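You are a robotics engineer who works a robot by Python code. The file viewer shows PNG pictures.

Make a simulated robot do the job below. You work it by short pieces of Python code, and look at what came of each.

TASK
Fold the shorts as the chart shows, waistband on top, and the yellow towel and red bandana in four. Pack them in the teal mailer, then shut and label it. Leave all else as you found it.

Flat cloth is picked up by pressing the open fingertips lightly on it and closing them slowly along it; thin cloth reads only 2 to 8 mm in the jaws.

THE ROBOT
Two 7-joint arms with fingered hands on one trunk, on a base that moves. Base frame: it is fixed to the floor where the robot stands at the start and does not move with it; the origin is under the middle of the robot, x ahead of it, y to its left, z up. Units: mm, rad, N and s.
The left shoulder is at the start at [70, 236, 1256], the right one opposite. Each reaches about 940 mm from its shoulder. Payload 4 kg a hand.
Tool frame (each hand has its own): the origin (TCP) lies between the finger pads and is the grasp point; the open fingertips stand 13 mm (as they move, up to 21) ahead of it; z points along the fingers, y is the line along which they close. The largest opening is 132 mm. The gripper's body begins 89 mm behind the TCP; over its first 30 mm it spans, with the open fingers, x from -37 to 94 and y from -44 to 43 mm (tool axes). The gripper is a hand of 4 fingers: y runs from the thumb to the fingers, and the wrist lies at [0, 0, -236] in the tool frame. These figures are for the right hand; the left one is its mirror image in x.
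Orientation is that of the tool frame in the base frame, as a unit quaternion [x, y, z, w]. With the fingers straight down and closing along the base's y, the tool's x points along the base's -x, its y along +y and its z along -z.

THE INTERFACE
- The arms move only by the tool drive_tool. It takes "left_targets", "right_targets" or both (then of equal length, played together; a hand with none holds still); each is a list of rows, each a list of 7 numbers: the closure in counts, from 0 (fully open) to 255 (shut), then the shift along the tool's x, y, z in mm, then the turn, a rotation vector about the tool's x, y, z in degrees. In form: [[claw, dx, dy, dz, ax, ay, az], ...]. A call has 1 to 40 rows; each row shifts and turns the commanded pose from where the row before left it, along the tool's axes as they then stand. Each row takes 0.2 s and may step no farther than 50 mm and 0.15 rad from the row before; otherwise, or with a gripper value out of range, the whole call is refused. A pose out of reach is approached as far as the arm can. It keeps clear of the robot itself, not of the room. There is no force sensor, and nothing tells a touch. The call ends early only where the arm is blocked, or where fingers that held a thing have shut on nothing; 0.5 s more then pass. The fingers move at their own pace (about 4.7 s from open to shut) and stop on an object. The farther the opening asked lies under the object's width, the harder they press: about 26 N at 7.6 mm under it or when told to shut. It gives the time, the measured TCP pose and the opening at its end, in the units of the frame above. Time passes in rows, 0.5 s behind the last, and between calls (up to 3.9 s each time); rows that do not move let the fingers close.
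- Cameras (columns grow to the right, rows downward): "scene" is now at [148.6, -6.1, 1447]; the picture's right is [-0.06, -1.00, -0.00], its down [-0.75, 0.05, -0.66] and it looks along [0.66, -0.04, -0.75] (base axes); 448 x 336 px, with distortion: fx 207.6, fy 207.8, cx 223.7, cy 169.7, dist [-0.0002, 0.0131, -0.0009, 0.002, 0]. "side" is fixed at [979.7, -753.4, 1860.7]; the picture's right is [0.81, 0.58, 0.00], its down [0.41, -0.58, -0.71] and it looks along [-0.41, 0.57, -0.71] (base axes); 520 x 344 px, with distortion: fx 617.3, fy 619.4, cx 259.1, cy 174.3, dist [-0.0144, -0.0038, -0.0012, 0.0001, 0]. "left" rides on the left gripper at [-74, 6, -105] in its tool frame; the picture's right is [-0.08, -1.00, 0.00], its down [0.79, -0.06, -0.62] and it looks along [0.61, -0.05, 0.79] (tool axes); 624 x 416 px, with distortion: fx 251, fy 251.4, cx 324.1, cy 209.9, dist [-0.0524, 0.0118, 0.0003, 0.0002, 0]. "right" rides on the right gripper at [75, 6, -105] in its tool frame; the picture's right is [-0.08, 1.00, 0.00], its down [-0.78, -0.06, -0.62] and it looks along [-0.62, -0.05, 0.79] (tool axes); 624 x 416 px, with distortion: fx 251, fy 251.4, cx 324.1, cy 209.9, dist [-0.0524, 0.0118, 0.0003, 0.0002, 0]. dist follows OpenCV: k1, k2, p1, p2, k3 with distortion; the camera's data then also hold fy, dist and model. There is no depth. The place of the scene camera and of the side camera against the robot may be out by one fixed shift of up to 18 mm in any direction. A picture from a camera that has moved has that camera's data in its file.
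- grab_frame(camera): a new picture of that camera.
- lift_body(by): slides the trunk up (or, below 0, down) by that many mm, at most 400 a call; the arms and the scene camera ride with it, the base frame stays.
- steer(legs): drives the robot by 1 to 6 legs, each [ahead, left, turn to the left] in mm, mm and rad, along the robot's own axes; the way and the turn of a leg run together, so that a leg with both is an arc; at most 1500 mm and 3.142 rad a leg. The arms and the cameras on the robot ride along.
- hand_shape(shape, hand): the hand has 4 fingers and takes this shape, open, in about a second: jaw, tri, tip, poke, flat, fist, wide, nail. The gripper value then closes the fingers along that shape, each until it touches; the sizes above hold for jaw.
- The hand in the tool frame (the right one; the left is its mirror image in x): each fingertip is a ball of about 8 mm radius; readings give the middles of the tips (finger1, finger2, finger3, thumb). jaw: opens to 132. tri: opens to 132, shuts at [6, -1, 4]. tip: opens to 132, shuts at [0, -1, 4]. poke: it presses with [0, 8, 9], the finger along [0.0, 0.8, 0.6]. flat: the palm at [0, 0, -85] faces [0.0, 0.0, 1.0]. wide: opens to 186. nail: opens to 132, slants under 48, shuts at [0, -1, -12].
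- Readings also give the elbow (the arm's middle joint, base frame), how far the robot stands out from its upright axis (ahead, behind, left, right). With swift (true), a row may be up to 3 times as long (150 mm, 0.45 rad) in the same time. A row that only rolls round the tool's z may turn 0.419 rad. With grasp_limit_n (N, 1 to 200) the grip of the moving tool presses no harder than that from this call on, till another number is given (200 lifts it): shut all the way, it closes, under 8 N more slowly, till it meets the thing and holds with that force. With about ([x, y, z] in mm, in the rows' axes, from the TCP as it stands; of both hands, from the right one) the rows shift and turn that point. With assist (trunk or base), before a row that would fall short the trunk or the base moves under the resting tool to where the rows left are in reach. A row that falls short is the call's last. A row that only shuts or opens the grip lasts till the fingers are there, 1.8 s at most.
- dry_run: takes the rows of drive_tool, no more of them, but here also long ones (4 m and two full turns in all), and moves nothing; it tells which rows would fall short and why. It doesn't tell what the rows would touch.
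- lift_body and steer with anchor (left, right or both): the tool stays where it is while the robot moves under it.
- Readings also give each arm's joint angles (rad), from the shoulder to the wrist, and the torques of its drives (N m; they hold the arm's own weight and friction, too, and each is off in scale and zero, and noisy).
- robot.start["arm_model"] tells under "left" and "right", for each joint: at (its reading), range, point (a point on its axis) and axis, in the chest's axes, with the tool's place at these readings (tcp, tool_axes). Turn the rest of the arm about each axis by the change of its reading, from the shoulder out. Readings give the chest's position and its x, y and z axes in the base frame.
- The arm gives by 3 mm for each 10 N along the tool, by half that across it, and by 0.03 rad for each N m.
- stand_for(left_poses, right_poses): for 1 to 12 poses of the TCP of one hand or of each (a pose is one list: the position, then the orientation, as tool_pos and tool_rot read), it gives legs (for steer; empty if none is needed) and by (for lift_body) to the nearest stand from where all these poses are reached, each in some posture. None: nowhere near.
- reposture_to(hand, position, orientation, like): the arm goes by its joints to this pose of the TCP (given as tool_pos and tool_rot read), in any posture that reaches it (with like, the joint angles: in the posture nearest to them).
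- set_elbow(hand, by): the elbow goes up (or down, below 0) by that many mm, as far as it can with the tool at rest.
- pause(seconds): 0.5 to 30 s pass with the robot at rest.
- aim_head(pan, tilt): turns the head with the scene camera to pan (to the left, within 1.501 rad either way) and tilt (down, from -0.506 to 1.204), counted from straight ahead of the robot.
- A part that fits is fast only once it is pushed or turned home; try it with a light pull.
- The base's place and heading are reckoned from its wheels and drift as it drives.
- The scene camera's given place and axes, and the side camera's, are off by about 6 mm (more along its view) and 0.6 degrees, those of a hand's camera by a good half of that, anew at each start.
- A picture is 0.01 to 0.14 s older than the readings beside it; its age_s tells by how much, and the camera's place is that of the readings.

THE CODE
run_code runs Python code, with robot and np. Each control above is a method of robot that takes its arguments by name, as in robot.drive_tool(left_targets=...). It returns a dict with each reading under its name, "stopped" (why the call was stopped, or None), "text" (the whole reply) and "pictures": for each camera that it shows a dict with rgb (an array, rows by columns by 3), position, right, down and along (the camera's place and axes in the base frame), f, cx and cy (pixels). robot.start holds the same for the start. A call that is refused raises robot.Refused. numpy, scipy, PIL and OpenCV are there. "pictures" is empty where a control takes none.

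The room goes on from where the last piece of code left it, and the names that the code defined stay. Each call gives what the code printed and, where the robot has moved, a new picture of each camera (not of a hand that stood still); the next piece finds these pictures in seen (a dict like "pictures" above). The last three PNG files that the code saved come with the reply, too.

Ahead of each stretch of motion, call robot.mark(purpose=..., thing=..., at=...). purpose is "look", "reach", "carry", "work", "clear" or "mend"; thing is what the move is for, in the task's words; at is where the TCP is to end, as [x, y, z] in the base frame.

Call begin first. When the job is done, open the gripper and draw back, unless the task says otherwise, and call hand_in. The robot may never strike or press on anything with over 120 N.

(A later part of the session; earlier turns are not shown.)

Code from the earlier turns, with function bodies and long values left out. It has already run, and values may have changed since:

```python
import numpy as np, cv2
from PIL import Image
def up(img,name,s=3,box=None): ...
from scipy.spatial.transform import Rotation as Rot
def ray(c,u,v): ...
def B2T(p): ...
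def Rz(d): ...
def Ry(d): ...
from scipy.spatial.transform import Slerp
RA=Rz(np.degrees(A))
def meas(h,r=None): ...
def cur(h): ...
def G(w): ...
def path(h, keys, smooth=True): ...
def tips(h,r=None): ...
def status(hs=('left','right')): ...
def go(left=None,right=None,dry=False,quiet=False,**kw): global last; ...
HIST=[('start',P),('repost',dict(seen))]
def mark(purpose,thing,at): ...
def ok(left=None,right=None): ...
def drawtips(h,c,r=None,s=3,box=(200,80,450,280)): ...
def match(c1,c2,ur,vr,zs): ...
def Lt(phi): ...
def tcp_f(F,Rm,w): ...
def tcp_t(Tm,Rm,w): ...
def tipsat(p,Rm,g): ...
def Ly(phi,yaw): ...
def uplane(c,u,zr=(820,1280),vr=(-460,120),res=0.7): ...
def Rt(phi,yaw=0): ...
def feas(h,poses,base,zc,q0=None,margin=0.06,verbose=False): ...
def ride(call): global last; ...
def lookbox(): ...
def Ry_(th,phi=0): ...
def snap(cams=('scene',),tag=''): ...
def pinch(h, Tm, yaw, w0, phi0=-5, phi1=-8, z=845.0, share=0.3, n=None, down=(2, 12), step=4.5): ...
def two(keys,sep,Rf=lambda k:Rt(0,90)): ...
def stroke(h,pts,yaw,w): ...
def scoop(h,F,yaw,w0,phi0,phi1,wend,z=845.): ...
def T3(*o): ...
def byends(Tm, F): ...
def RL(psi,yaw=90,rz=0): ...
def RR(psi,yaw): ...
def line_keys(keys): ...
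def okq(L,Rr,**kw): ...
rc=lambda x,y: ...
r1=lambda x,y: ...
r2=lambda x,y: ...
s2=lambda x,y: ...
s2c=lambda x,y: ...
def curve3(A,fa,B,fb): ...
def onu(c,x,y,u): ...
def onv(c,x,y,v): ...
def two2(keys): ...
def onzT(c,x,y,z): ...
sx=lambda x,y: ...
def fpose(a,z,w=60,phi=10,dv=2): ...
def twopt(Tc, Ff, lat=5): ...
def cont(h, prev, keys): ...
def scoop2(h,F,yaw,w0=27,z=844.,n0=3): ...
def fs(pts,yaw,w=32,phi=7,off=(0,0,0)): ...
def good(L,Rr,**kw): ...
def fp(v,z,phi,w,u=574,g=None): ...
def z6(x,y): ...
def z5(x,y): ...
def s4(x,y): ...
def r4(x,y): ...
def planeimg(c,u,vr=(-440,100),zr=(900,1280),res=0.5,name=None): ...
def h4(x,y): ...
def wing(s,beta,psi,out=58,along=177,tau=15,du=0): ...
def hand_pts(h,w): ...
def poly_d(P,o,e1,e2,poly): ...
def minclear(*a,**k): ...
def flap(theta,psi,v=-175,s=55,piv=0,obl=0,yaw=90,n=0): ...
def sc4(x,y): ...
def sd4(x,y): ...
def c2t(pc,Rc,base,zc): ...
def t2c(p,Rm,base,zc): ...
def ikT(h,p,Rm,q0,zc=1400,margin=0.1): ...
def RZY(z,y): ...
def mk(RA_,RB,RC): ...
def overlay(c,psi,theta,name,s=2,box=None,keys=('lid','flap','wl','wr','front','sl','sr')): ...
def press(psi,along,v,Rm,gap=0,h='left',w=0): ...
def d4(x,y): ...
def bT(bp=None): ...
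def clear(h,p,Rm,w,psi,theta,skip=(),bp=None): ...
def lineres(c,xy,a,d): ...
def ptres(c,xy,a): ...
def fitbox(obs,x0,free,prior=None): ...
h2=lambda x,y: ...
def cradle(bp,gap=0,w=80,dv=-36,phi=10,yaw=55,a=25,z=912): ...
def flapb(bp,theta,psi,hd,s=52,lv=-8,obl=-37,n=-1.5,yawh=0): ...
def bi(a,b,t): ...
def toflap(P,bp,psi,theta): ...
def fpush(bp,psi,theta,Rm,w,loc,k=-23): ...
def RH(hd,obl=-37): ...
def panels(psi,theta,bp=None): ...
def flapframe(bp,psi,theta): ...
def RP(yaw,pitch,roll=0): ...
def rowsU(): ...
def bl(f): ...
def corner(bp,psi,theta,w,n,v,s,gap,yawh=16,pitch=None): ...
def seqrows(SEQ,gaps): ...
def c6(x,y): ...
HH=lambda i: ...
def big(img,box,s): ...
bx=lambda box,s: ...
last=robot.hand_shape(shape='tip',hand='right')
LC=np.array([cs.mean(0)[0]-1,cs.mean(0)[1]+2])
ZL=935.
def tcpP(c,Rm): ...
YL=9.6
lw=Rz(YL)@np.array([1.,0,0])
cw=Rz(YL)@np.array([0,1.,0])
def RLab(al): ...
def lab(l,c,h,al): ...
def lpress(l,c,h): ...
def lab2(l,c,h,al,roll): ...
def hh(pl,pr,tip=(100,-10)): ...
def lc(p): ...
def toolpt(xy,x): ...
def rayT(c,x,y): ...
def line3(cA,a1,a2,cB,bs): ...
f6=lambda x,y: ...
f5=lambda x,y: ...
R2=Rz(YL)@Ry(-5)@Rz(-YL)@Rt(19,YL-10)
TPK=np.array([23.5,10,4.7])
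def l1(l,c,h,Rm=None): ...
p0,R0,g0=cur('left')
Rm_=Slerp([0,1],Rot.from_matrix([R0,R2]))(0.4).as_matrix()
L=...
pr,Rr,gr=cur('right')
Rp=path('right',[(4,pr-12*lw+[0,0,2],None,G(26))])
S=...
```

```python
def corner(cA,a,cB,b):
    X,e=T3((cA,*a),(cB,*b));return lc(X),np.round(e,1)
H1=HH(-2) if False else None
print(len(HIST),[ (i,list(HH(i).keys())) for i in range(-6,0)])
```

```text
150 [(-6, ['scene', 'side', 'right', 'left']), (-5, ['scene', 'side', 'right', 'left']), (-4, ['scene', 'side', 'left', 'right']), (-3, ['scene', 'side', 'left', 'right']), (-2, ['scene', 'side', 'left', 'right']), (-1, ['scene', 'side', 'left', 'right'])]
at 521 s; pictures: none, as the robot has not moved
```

```python
A0,A1,A2=HH(-3),HH(-2),HH(-1)
for A_ in (A0,A1,A2): A_['left']=dict(A_['left'],cx=S['left']['cx'])
def cat(imgs,name,s,box):
    x0,y0,x1,y1=box
    Image.fromarray(np.hstack([cv2.resize(i[y0:y1,x0:x1],None,fx=s,fy=s,interpolation=cv2.INTER_CUBIC) for i in imgs])).save(name)
cat([a['right']['rgb'] for a in (A0,A1,A2)],'a.png',5,(255,100,345,290))
cat([a['side']['rgb'] for a in (A1,A2)],'b.png',4,(195,150,375,330))
f4=lambda x,y:(230+(x+.5)/4-.5,140+(y+.5)/4-.5)
g5=lambda x,y:(250+(x+.5)/5-.5,90+(y+.5)/5-.5)
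print('now',corner(A2['left'],f4(237,905),A2['right'],g5(257,146)),corner(A2['left'],f4(632,757),A2['right'],g5(202,850)))
print('before',corner(A1['left'],f4(241,918),A1['right'],(304.5,110.5)),corner(A1['left'],f4(648,763),A1['right'],f6(188,712)))
print('far corner',corner(A1['left'],f4(567,173),A1['right'],f6(341,743)),corner(A2['left'],f4(569,191),A2['right'],g5(374,930)))
print(last['right_joint torques'],last['left_joint torques'])
```

```text
now (array([-87.1,  29. ,  37.1]), array([0.7, 0.7])) (array([-94.8, -51.9,  36.1]), array([3.4, 3.4]))
before (array([-82.8,  28.9,  40. ]), array([0.6, 0.6])) (array([-88.4, -54.3,  39.9]), array([5.6, 5.6]))
far corner (array([ 18.9, -50.4,   2.1]), array([1.5, 1.5])) (array([ 13.8, -51.9,   1.5]), array([1.5, 1.5]))
[2.07, 4.26, 2.49, 6.49, -0.67, 0.63, 0.12] [24.69, -0.48, 5.83, -0.04, -0.24, -0.56, -0.13]
at 521 s; pictures: a.png, b.png
```

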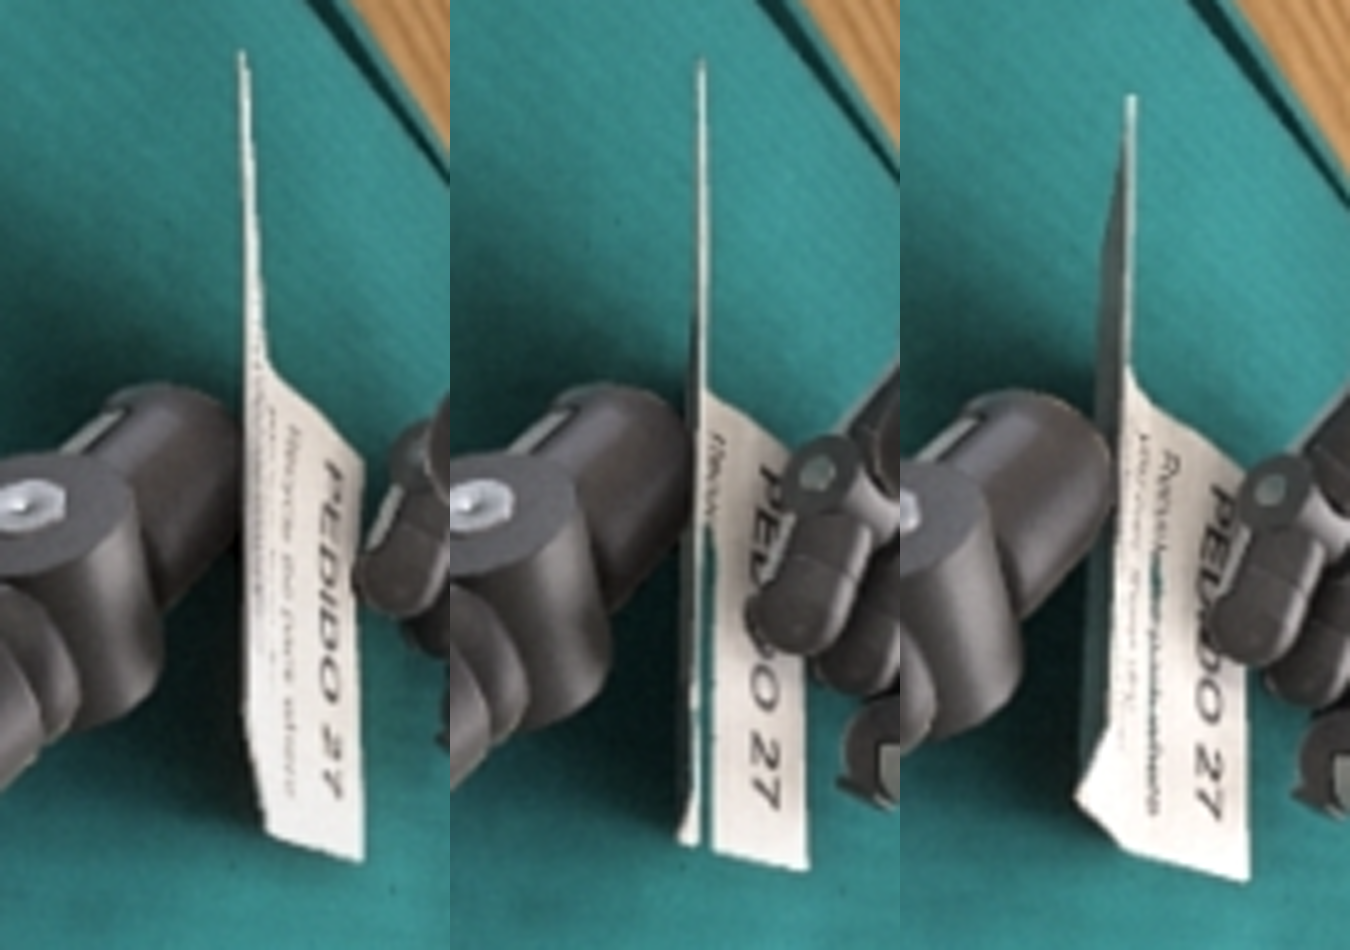

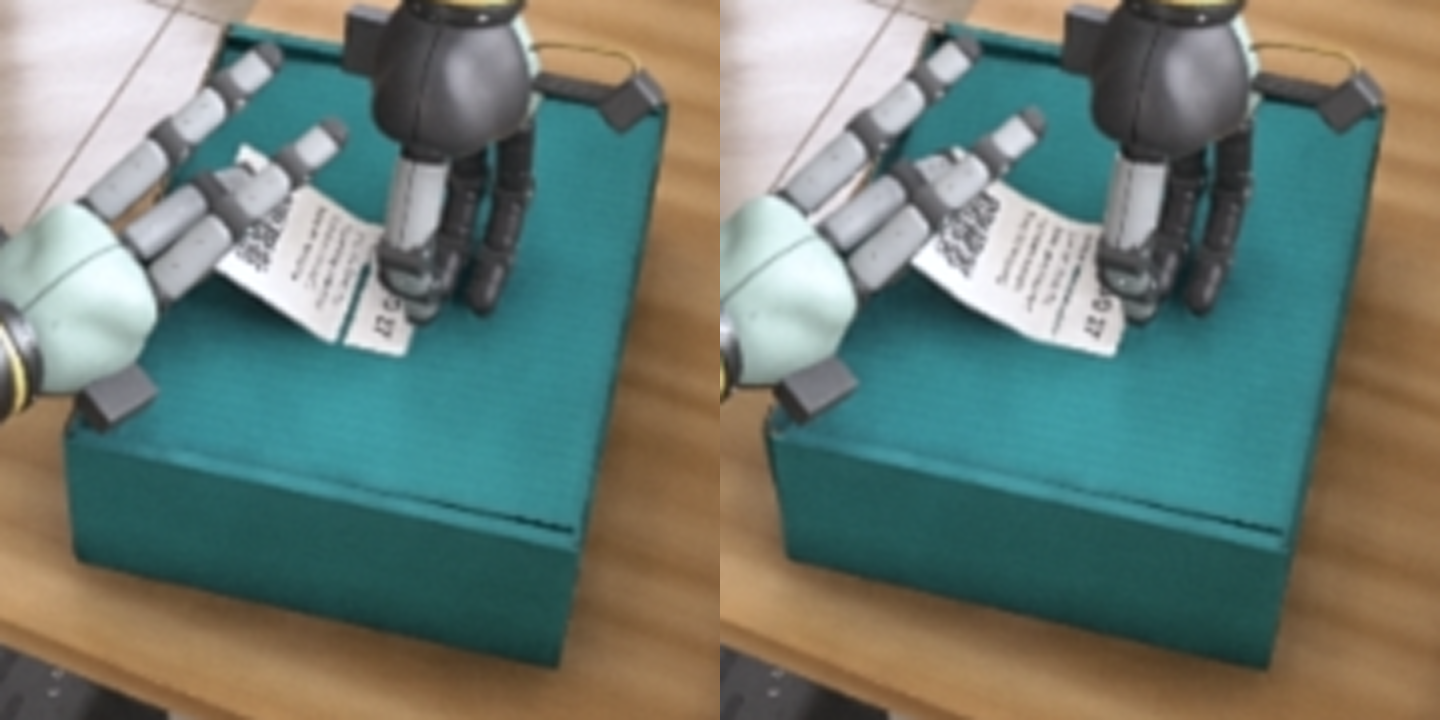

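```python
cat([a['side']['rgb'] for a in (A0,A1,A2)],'a.png',7,(195,225,255,310))
cat([a['right']['rgb'] for a in (A1,A2)],'b.png',2,(0,0,330,416))
cat([a['scene']['rgb'] for a in (A1,A2)],'c.png',6,(165,190,285,295))
```

```text
at 521 s; pictures: a.png, b.png, c.png
```

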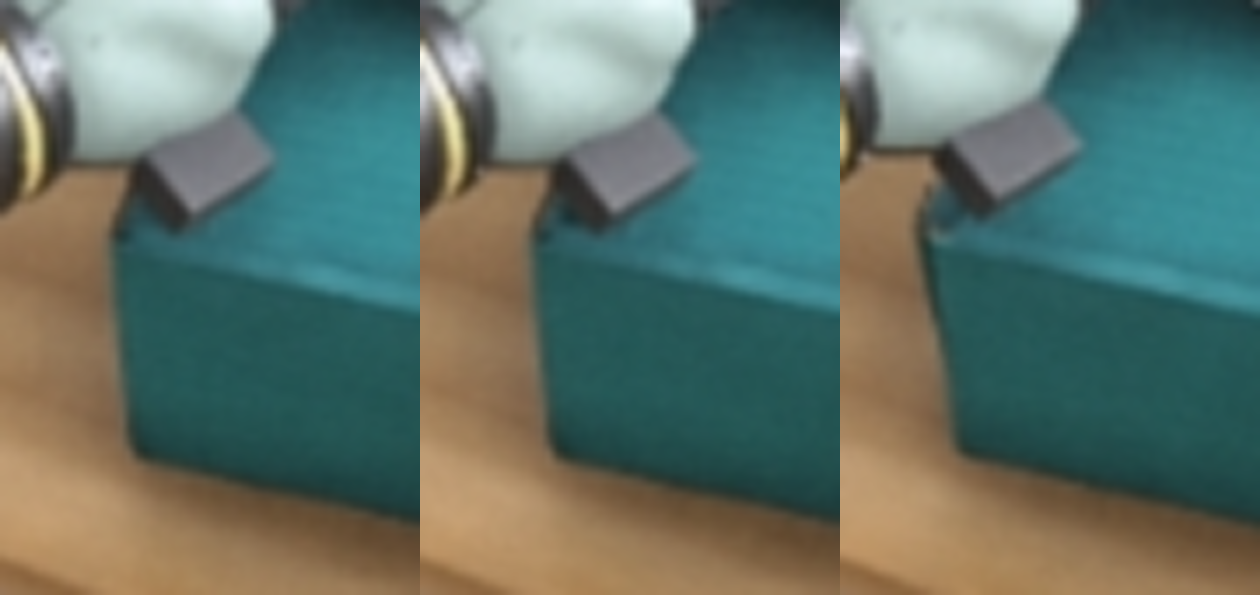

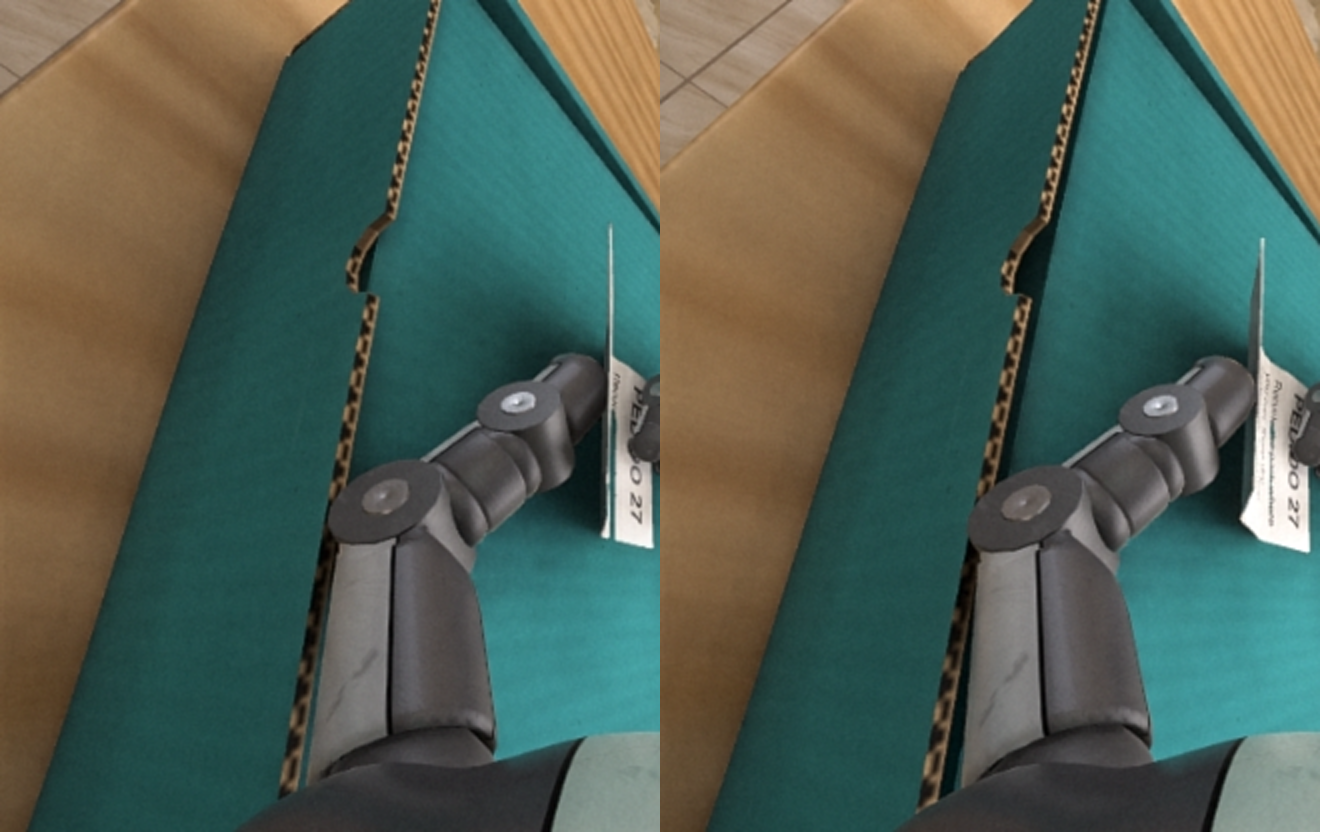

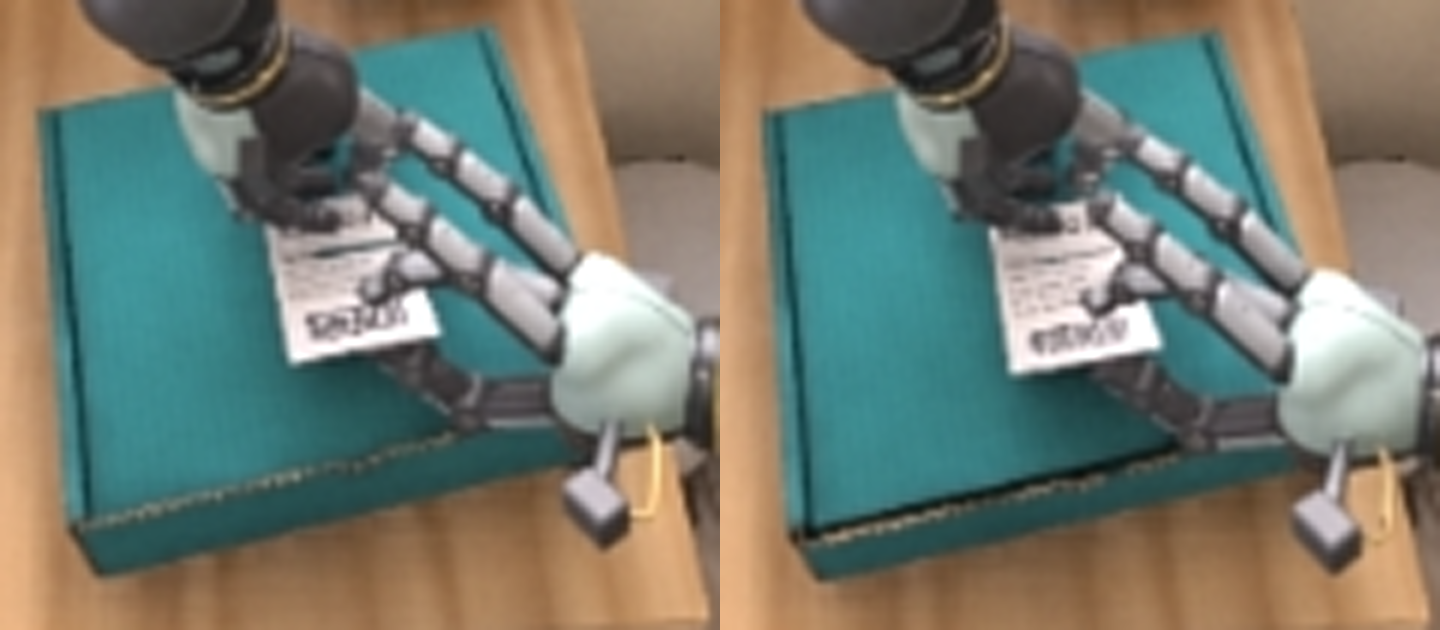

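```python
pr,Rr,gr=cur('right');pm,Rm_=meas('right')
print('knuckle',lc(pm+Rm_@np.array([0,-44.7,-34])),'base',lc(pm+Rm_@np.array([0,-30,-88])))
Rp=path('right',[(1,pr+4*lw+[0,0,3],None,None),(2,pr+4*lw+[0,0,11],None,None),(2,pr-3*lw+[0,0,13],None,None)])
if good(None,Rp):
    mark('clear','label',Rp[-1][0]);go(right=Rp)
    S=snap(['scene','side','left','right'])
    status(('left',));print([lc(t) for t in tips('left')],[lc(t) for t in tips('right')])
    up(S['right']['rgb'],'a.png',3,box=(100,0,420,416))
    up(S['left']['rgb'],'b.png',4,box=(230,140,440,400))
    up(S['side']['rgb'],'c.png',5,box=(195,150,375,330))
```

```text
knuckle [-114.4  -54.5   13.5] base [-134.3 -100.5   38.5]
[(5.0, 0.0)] ['every row is in reach'] True
t 522.4 stopped None base [107.3, -160.2, 0.214] chest z 1400.3
right p [ 447.36 -219.04  994.8 ] err [ 0.89 -0.11 -1.28] rot err deg [0.03 0.03 0.09] w 26.3 g 205.0
   tips [[22.8, 101.9, -12.7], [0.0, 20.8, 4.5], [-22.3, 102.0, -12.5], [-0.2, -23.3, 3.9]] q [-0.347, 0.403, -0.024, 1.993, -1.065, 0.087, 0.546] elbow [  65.32 -547.84 1088.9 ]
t 522.4 stopped None base [107.3, -160.2, 0.214] chest z 1400.3
left p [ 558.84 -197.89  953.8 ] err [ 0.26 -1.49  4.73] rot err deg [-0.13  0.43 -0.18] w 3.8 g 247.0
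   tips [[-23.3, 10.1, 4.6], [0.6, 9.9, 5.9], [23.6, 10.7, 5.7], [0.1, -11.6, 3.8]] q [1.642, 0.279, -2.169, 1.756, -0.66, -0.061, -1.74] elbow [ 482.16  131.35 1406.9 ]
[array([ 50.9, -18.6,  13.1]), array([ 27.4, -15. ,  10.1]), array([  5. , -10.1,   8.2]), array([ 23.8, -34.4,  18.8])] [array([-72.1, -21.8, 163.8]), array([-77.3, -20.4,  78. ]), array([-36.3, -45. , 149.4]), array([-94.4, -21.9,  37.4])]
at 523 s; pictures: scene, right, side, a.png, b.png, c.png
```

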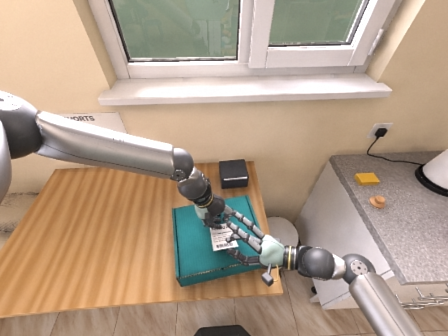

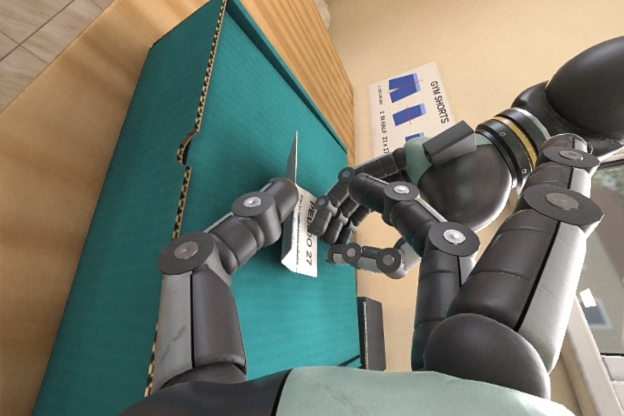

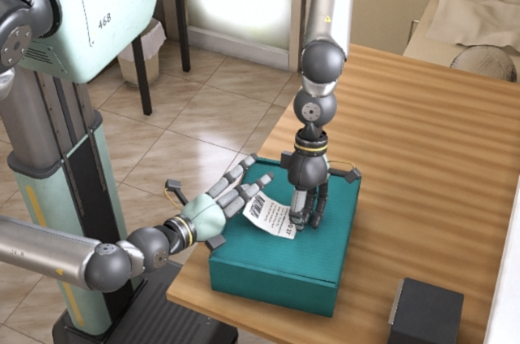

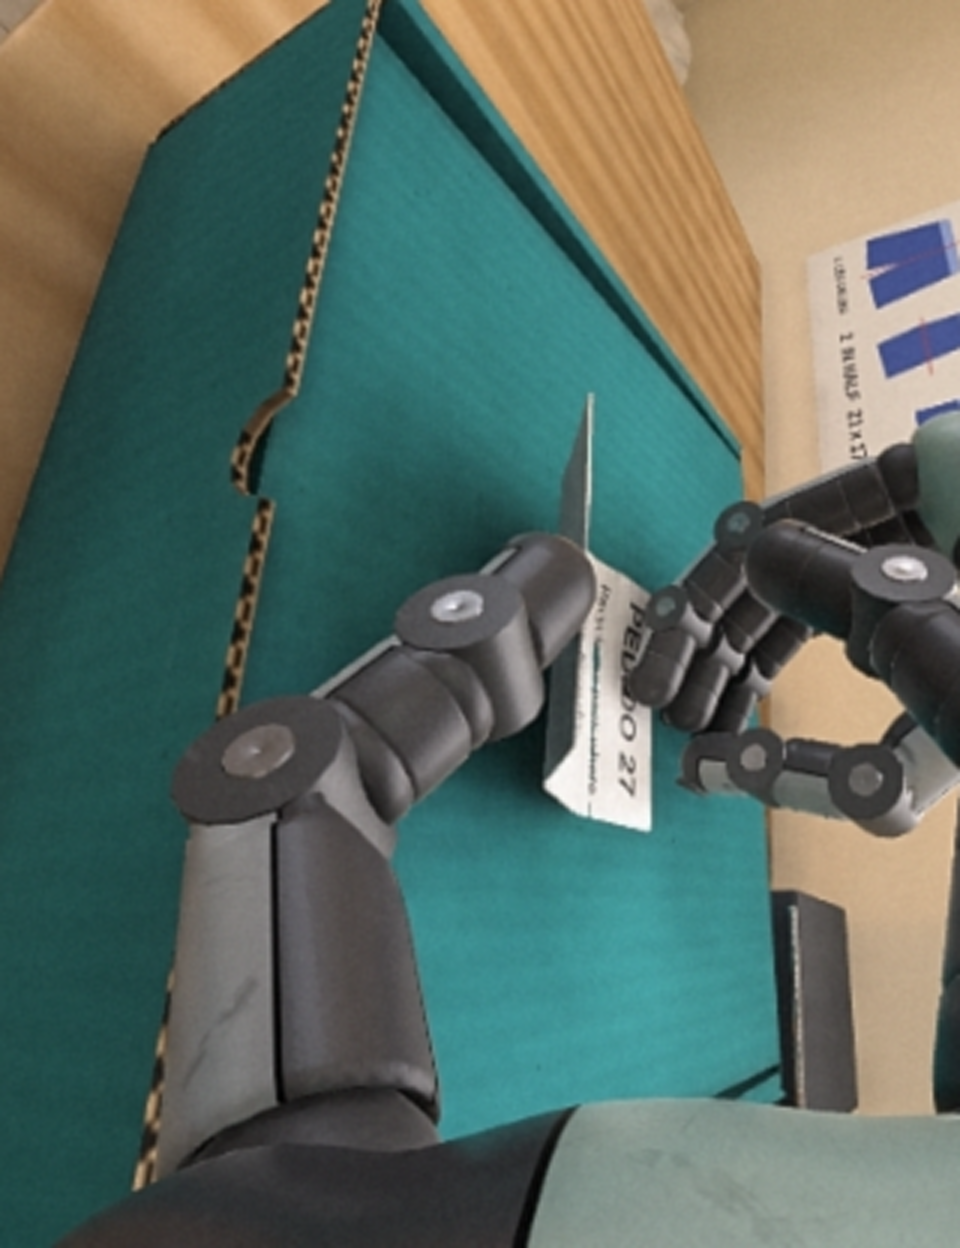

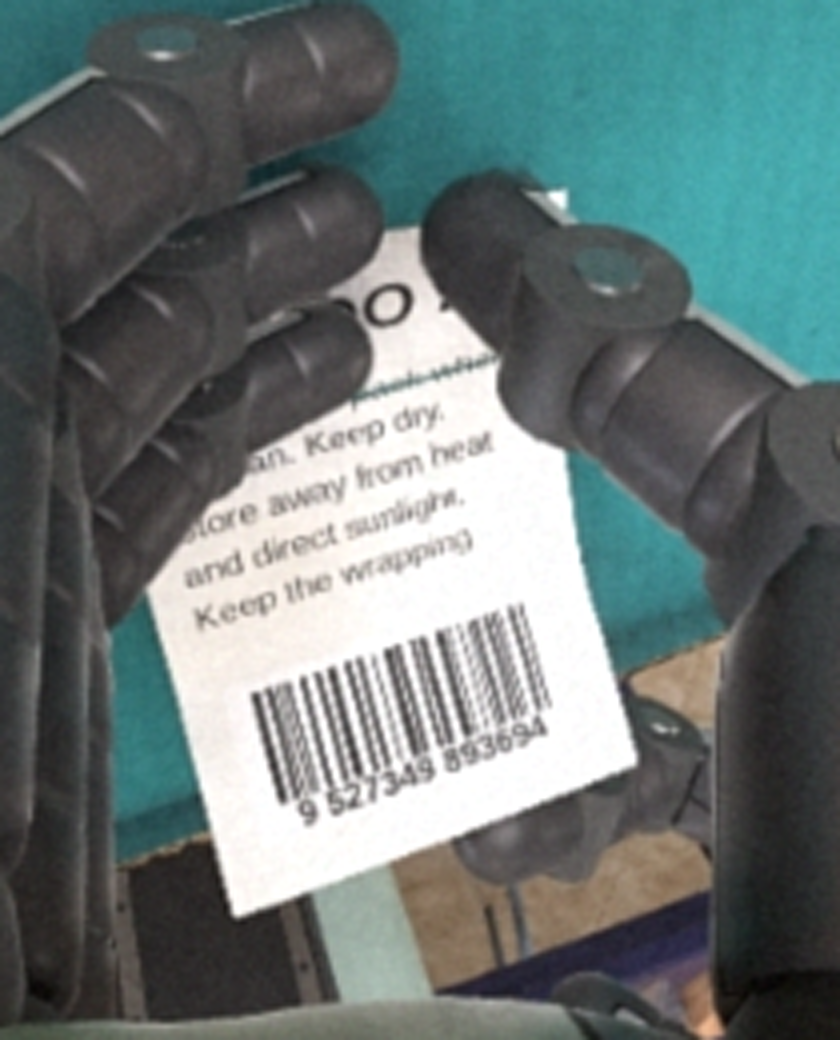

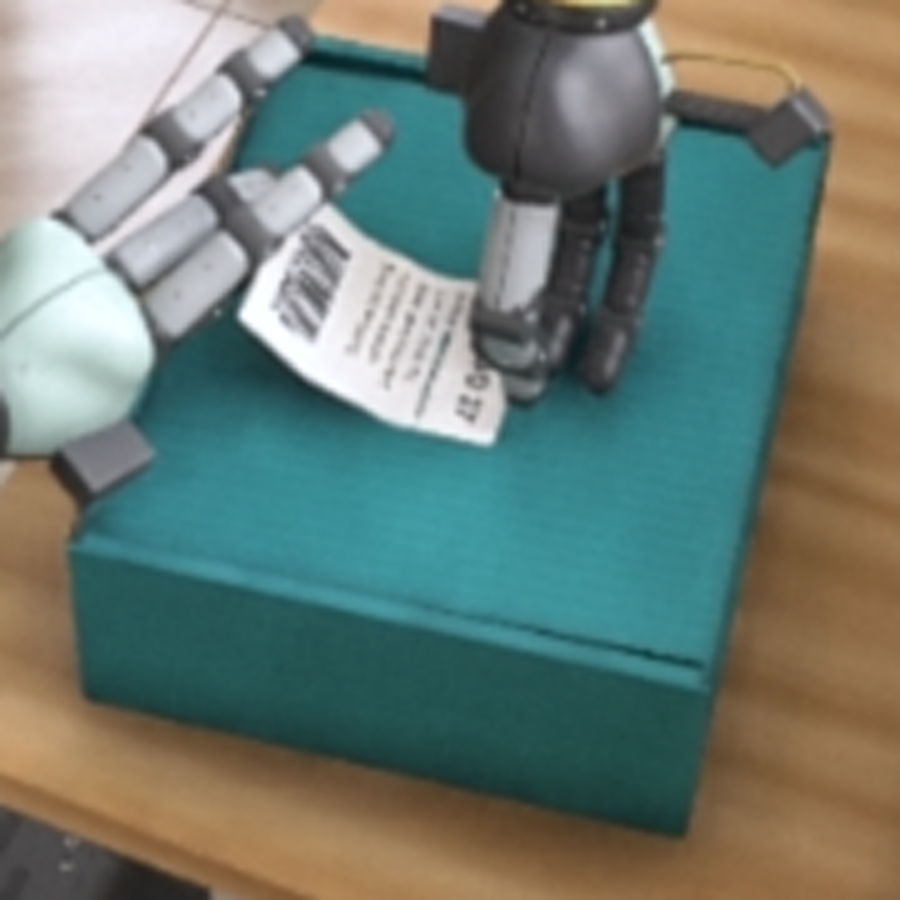

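```python
pr,Rr,gr=cur('right')
Rp=path('right',[(3,pr-24*lw-6*cw+[0,0,5],None,G(30)),(5,pr-62*lw-60*cw+[0,0,40],None,G(56)),(6,pr-80*lw-150*cw+[0,0,75],None,G(90))])
print([minclear('right',p,Rm,132*(1-g/255),90,90) for p,Rm,g in Rp][::2])
print(Rp[-1][0],feas('right',Rp[-1][0],Rr) if False else '')
if good(None,Rp):
    mark('clear','label',Rp[-1][0]);go(right=Rp,grasp_limit_n=200)
    S=snap(['scene','side','left','right'])
    status(('left',));print([lc(t) for t in tips('left')],[lc(t) for t in tips('right')])
    up(S['right']['rgb'],'a.png',2)
    up(S['left']['rgb'],'b.png',4,box=(230,140,440,400))
    up(S['side']['rgb'],'c.png',5,box=(195,150,375,330))
```

```text
[('lid', (18.0, 't')), ('lid', (25.9, 't')), ('front', (41.5, 't')), ('front', (62.3, 't')), ('front', (75.3, 't')), ('front', (85.8, 'ttip')), ('sr', (95.4, 'ttip'))]
[ 392.6  -380.17 1071.08] 
[(17.7, 0.0)] ['every row is in reach'] True
t 526.6 stopped None base [107.4, -160.1, 0.214] chest z 1401.2
right p [ 394.1  -380.05 1069.2 ] err [ 1.49  0.12 -1.88] rot err deg [0.07 0.11 0.16] w 88.2 g 81.0
   tips [[22.8, 101.9, -12.7], [0.3, 52.7, 5.8], [-22.3, 102.0, -12.5], [-0.2, -53.1, 4.6]] q [-0.658, 0.648, 0.478, 2.145, -1.187, 0.497, 0.681] elbow [   3.35 -634.19 1171.9 ]
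t 526.6 stopped None base [107.4, -160.1, 0.214] chest z 1401.2
left p [ 558.95 -198.32  953.9 ] err [ 0.37 -1.92  4.83] rot err deg [-0.13  0.43 -0.18] w 4.0 g 247.0
   tips [[-23.3, 10.1, 4.6], [0.6, 9.9, 5.9], [23.6, 10.7, 5.7], [0.1, -11.6, 3.8]] q [1.641, 0.278, -2.169, 1.752, -0.658, -0.059, -1.742] elbow [ 482.04  131.28 1407.9 ]
[array([ 50.9, -19. ,  13.2]), array([ 27.5, -15.4,  10.2]), array([  5.1, -10.6,   8.3]), array([ 23.8, -34.8,  18.9])] [array([-151.4, -171.7,  238.2]), array([-143.9, -168.4,  181.6]), array([-115.5, -194.9,  223.7]), array([-185. , -171.7,   84.2])]
at 527 s; pictures: scene, right, side, a.png, b.png, c.png
```

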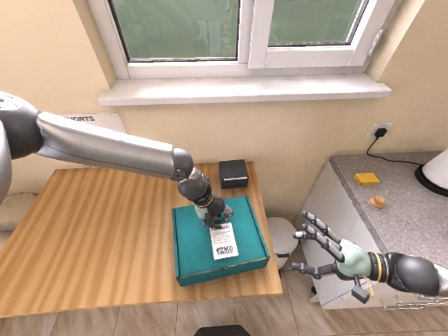

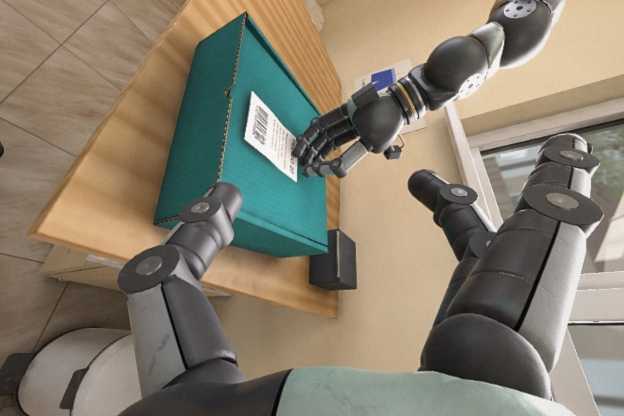

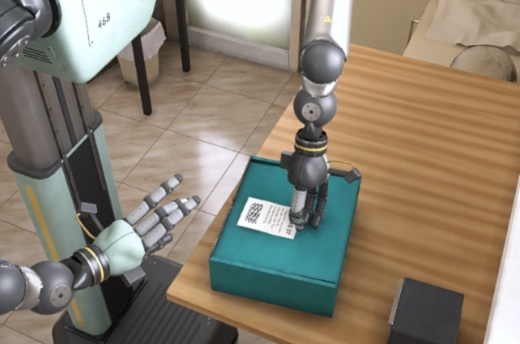

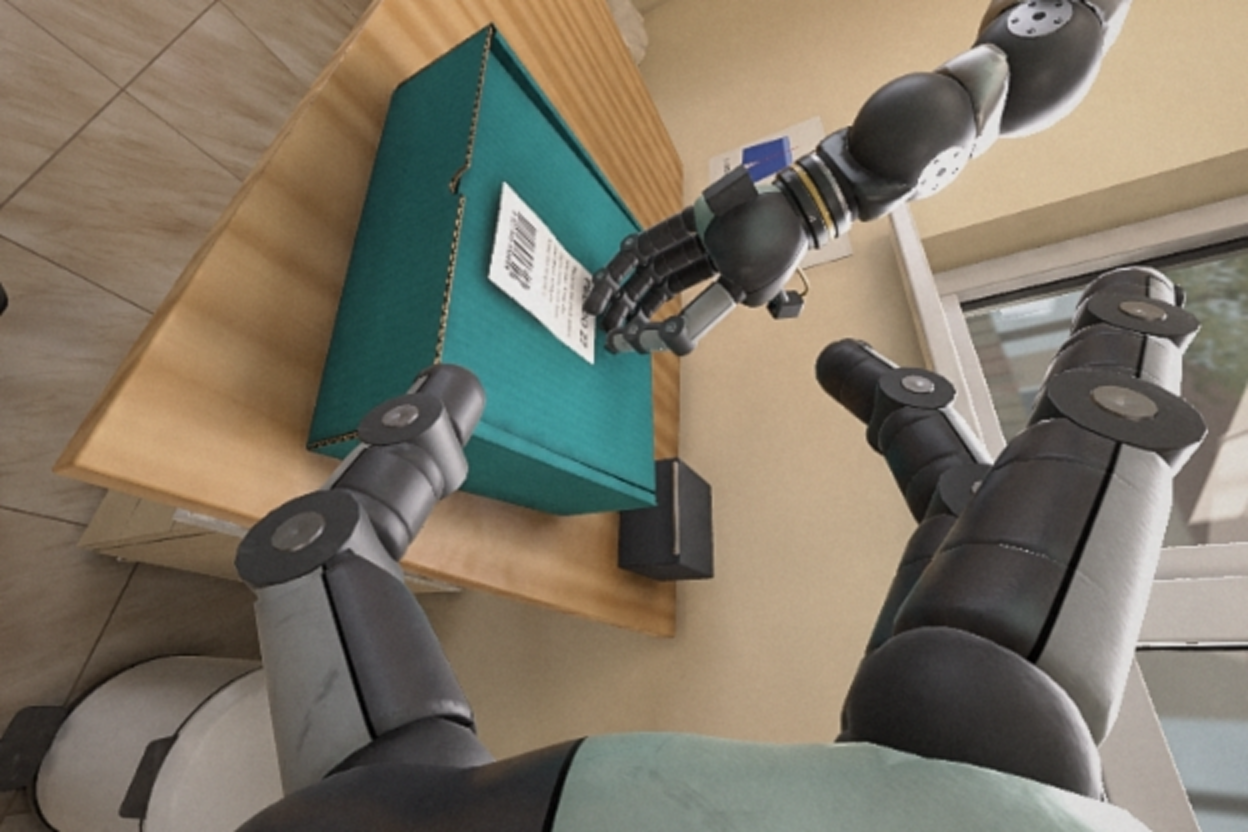

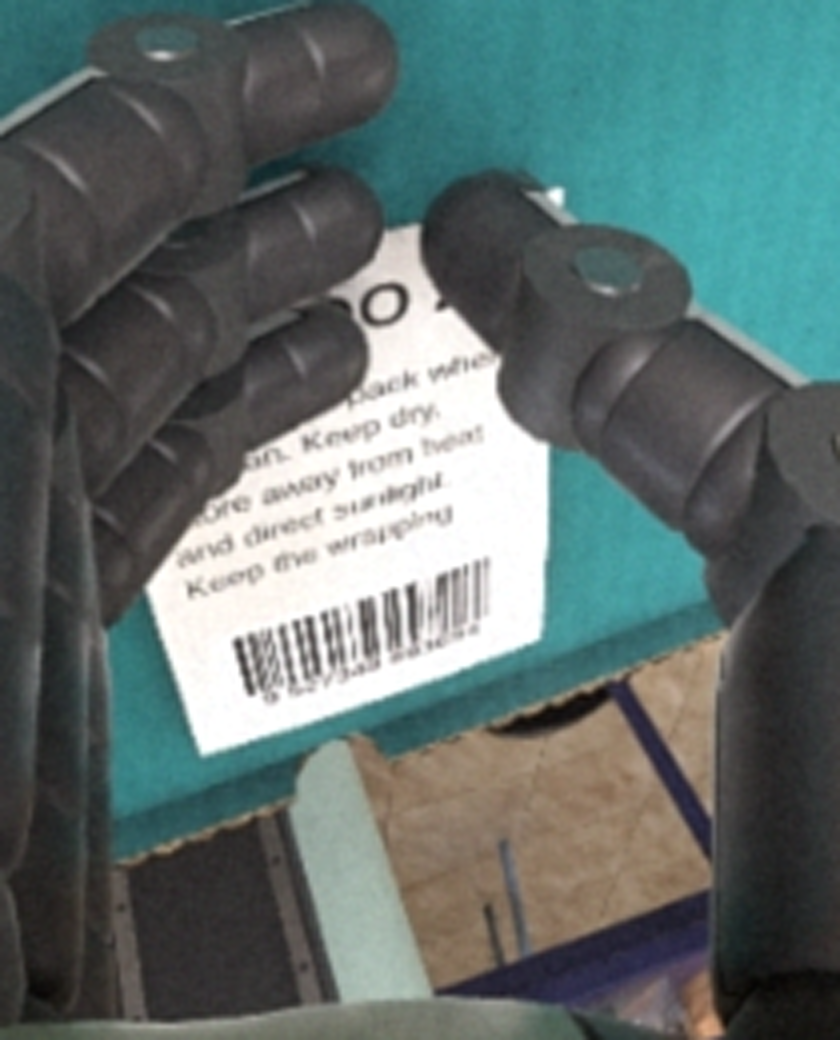

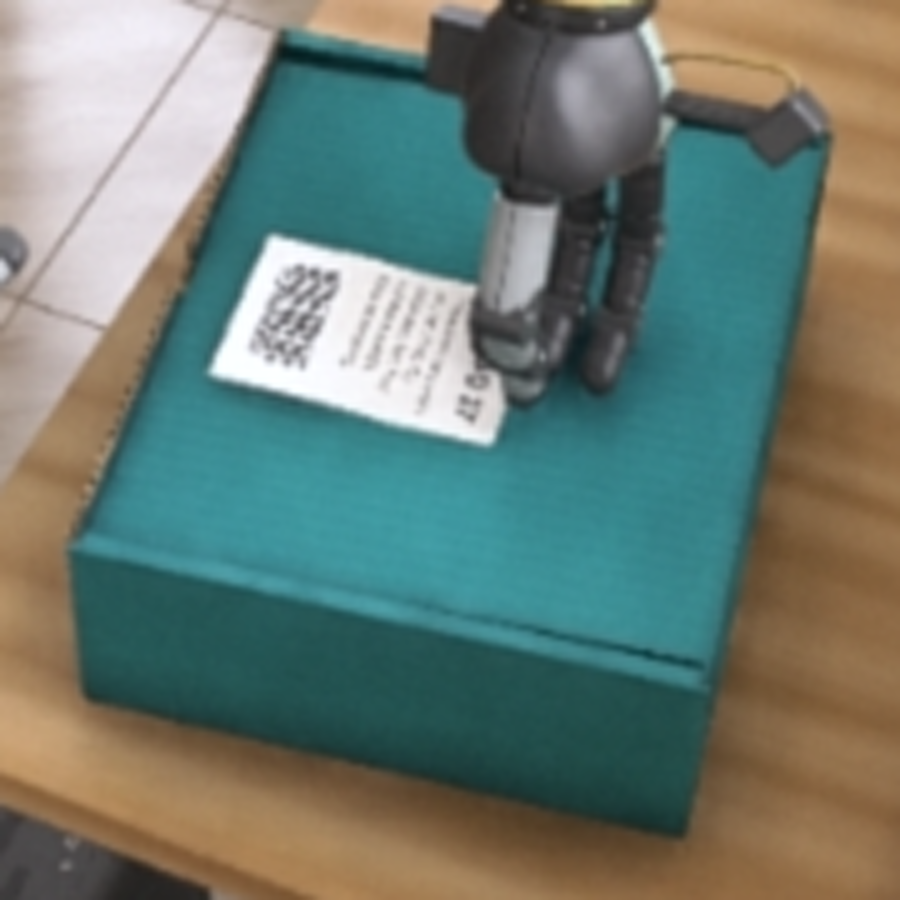

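```python
f2=lambda x,y:((x+.5)/2-.5,(y+.5)/2-.5)
print('near left',corner(S['left'],f4(203,757),S['right'],f2(504,182)))
print('near right',corner(S['left'],f4(541,637),S['right'],f2(488,278)))
print('far right',corner(S['left'],f4(564,187),S['right'],f2(593,363)))
up(S['right']['rgb'],'a.png',8,box=(215,70,335,200))
```

```text
near left (array([-97.5,  30.6,   2.4]), array([0.5, 0.5]))
near right (array([-100.9,  -46. ,    2.1]), array([0., 0.]))
far right (array([ 13.2, -51.6,   1.5]), array([2.5, 2.5]))
at 527 s; pictures: a.png
```

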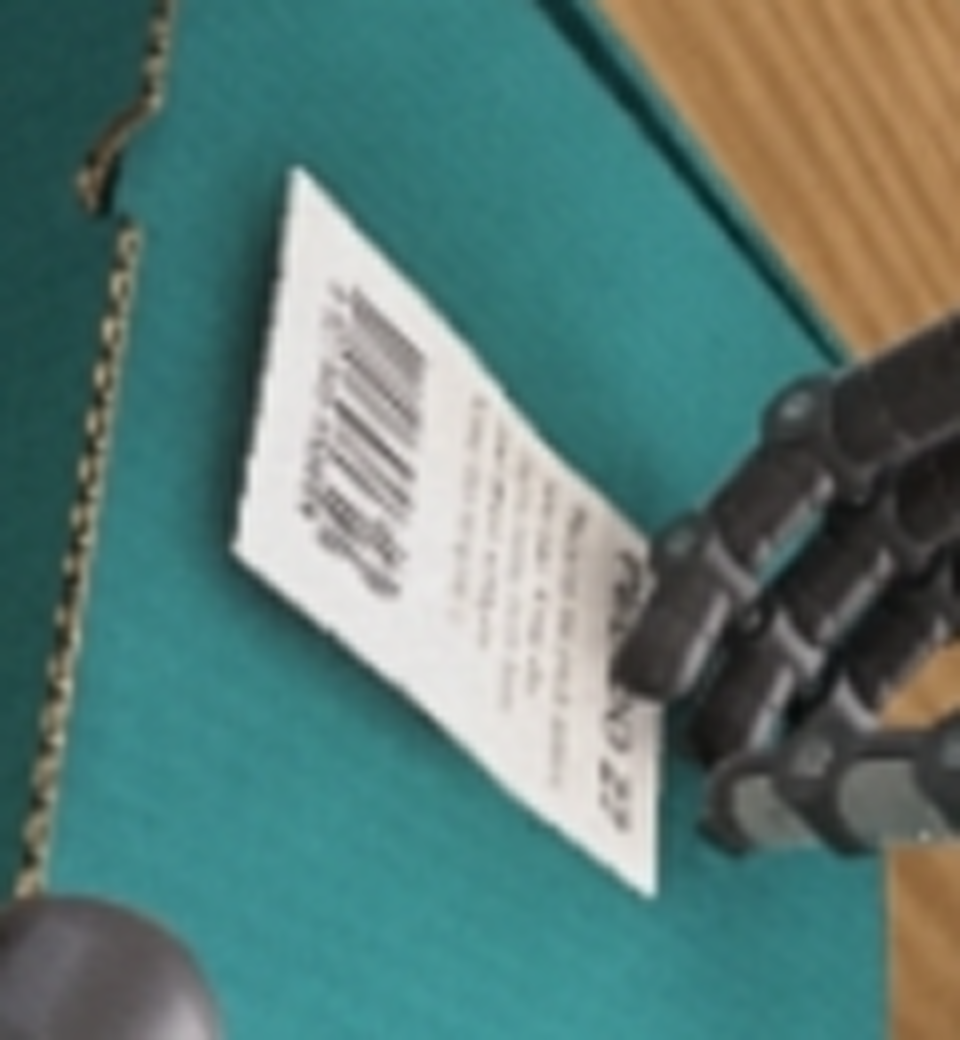

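```python
L=path('left',[(2,*l1(3,-10,17),None),(2,*l1(-20,-10,21),None),(2,*l1(-41,-9,15),None),(2,*l1(-42,-9,6),None),(1,*l1(-42,-9,2),None),(4,None,None,None)])
if good(L,None):
    mark('work','label',L[-1][0]);go(left=L)
    S=snap(['scene','side','left','right'])
    print([lc(t) for t in tips('left')],last['left_joint torques'])
    up(S['right']['rgb'],'a.png',7,box=(200,10,345,200))
    up(S['left']['rgb'],'b.png',3,box=(200,100,460,400))
```

```text
[(13.8, 0.0)] ['every row is in reach'] True
t 529.7 stopped None base [107.4, -160.1, 0.214] chest z 1401.2
left p [ 512.69 -204.59  950.6 ] err [ 0.45 -0.35  4.03] rot err deg [-0.04  0.06 -0.24] w 3.8 g 247.0
   tips [[-23.3, 10.1, 4.6], [0.1, 9.3, 5.5], [23.3, 7.7, 4.4], [0.1, -11.6, 3.8]] q [1.625, 0.279, -2.162, 1.881, -0.677, -0.182, -1.669] elbow [ 482.12  131.16 1402.1 ]
[array([  4.3, -17.5,  10.1]), array([-18.8, -14.4,   7.5]), array([-41.8, -11.4,   7.1]), array([-22.9, -33.3,  15.6])] [20.49, -1.83, 6.18, 1.61, 0.18, -0.06, -0.09]
at 530 s; pictures: scene, left, side, a.png, b.png
```

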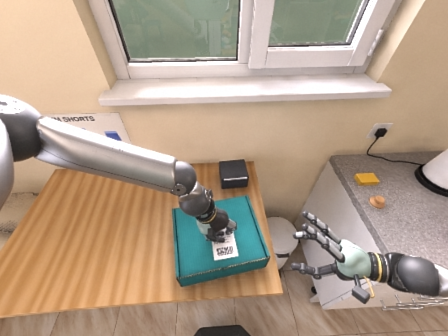

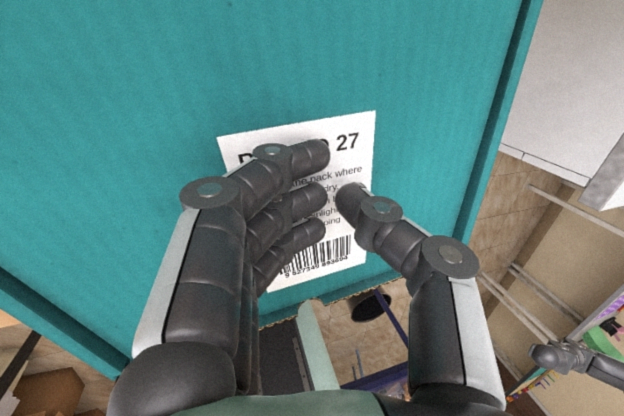

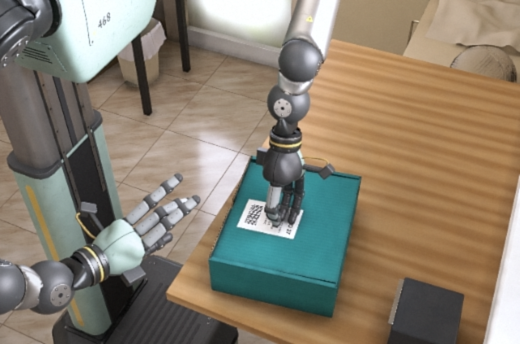

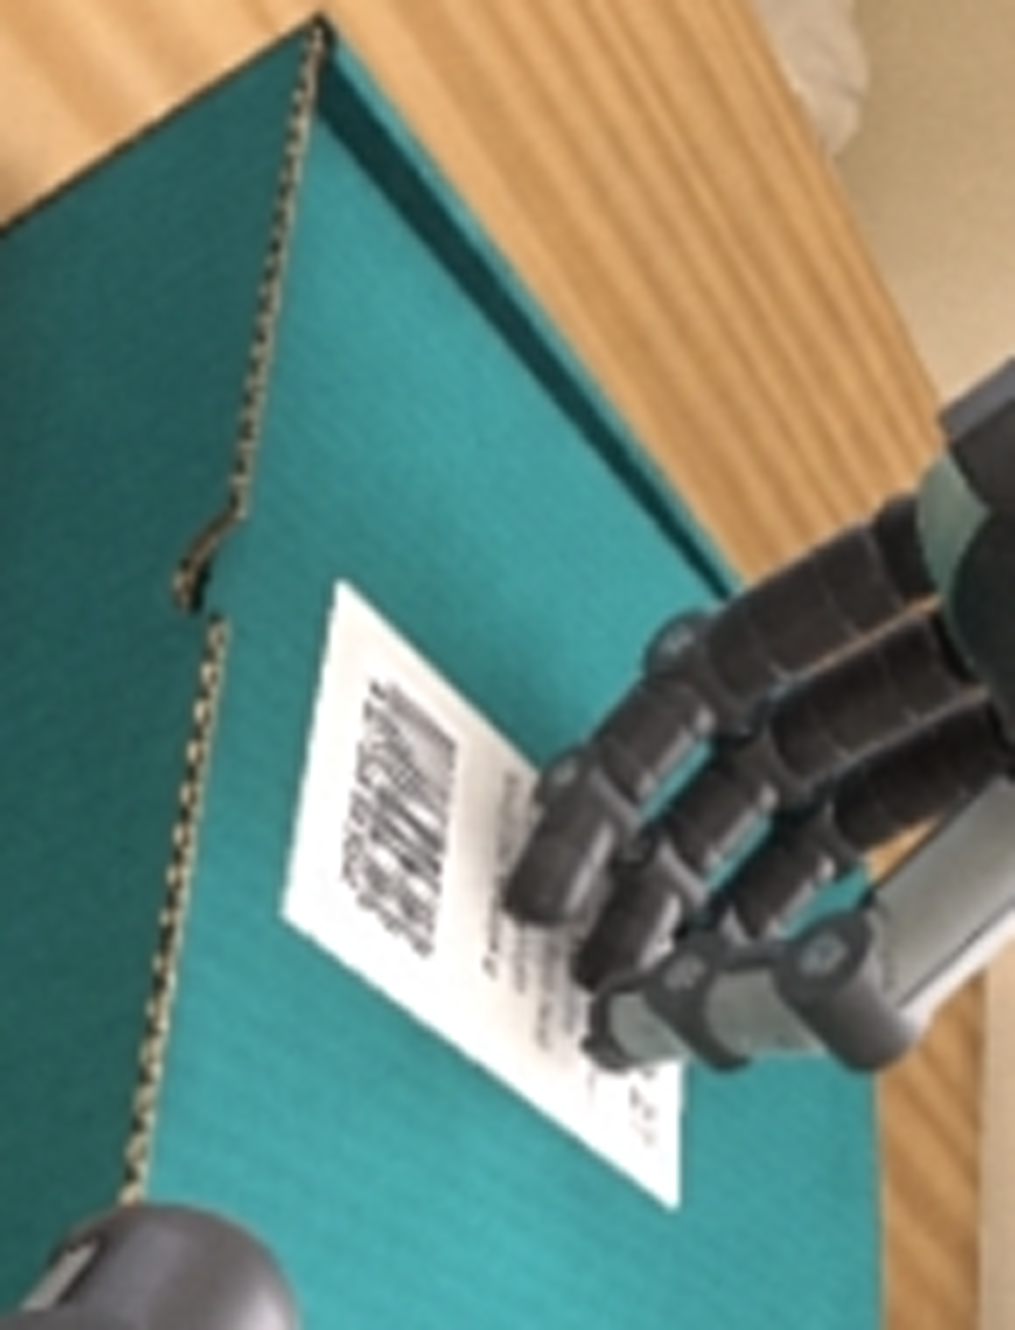

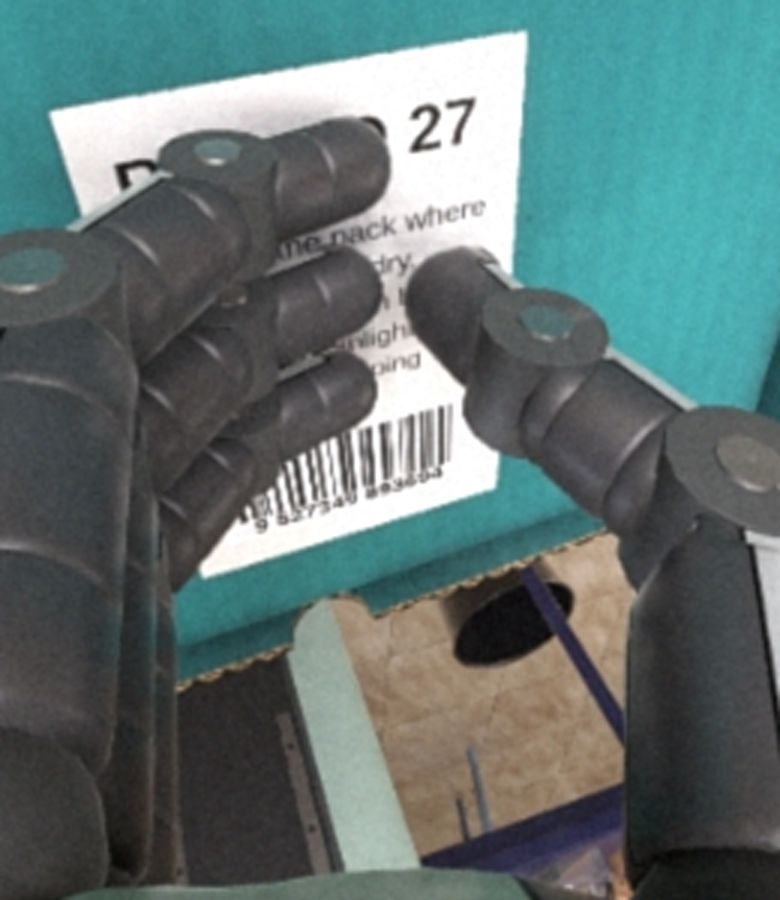

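```python
L=path('left',[(2,*l1(-44,-9,13),None),(2,*l1(-64,-9,16),None),(2,*l1(-83,-8,11),None),(2,*l1(-84,-8,3),None),(1,*l1(-84,-8,0),None),(4,None,None,None)])
if good(L,None):
    mark('work','label',L[-1][0]);go(left=L)
    S=snap(['scene','side','left','right'])
    print([lc(t) for t in tips('left')],last['left_joint torques'])
    up(S['right']['rgb'],'a.png',7,box=(200,10,345,200))
    up(S['left']['rgb'],'b.png',2)
```

```text
[(12.0, 0.0)] ['every row is in reach'] True
t 532.8 stopped None base [107.4, -160.1, 0.214] chest z 1398.9
left p [ 471.04 -210.3   949.1 ] err [ 0.38 -0.04  4.53] rot err deg [-0.02  0.17 -0.26] w 4.1 g 247.0
   tips [[-23.3, 10.1, 4.6], [0.1, 9.3, 5.5], [23.3, 7.7, 4.4], [0.1, -11.6, 3.8]] q [1.623, 0.258, -2.169, 1.99, -0.684, -0.274, -1.583] elbow [ 483.79  124.47 1399.1 ]
[array([-37.7, -16.2,   8.5]), array([-60.8, -13.1,   6. ]), array([-83.9, -10.1,   5.6]), array([-64.9, -32. ,  14.1])] [19.52, -2.11, 5.98, 1.11, 0.19, -0.14, -0.08]
at 533 s; pictures: scene, left, side, a.png, b.png
```

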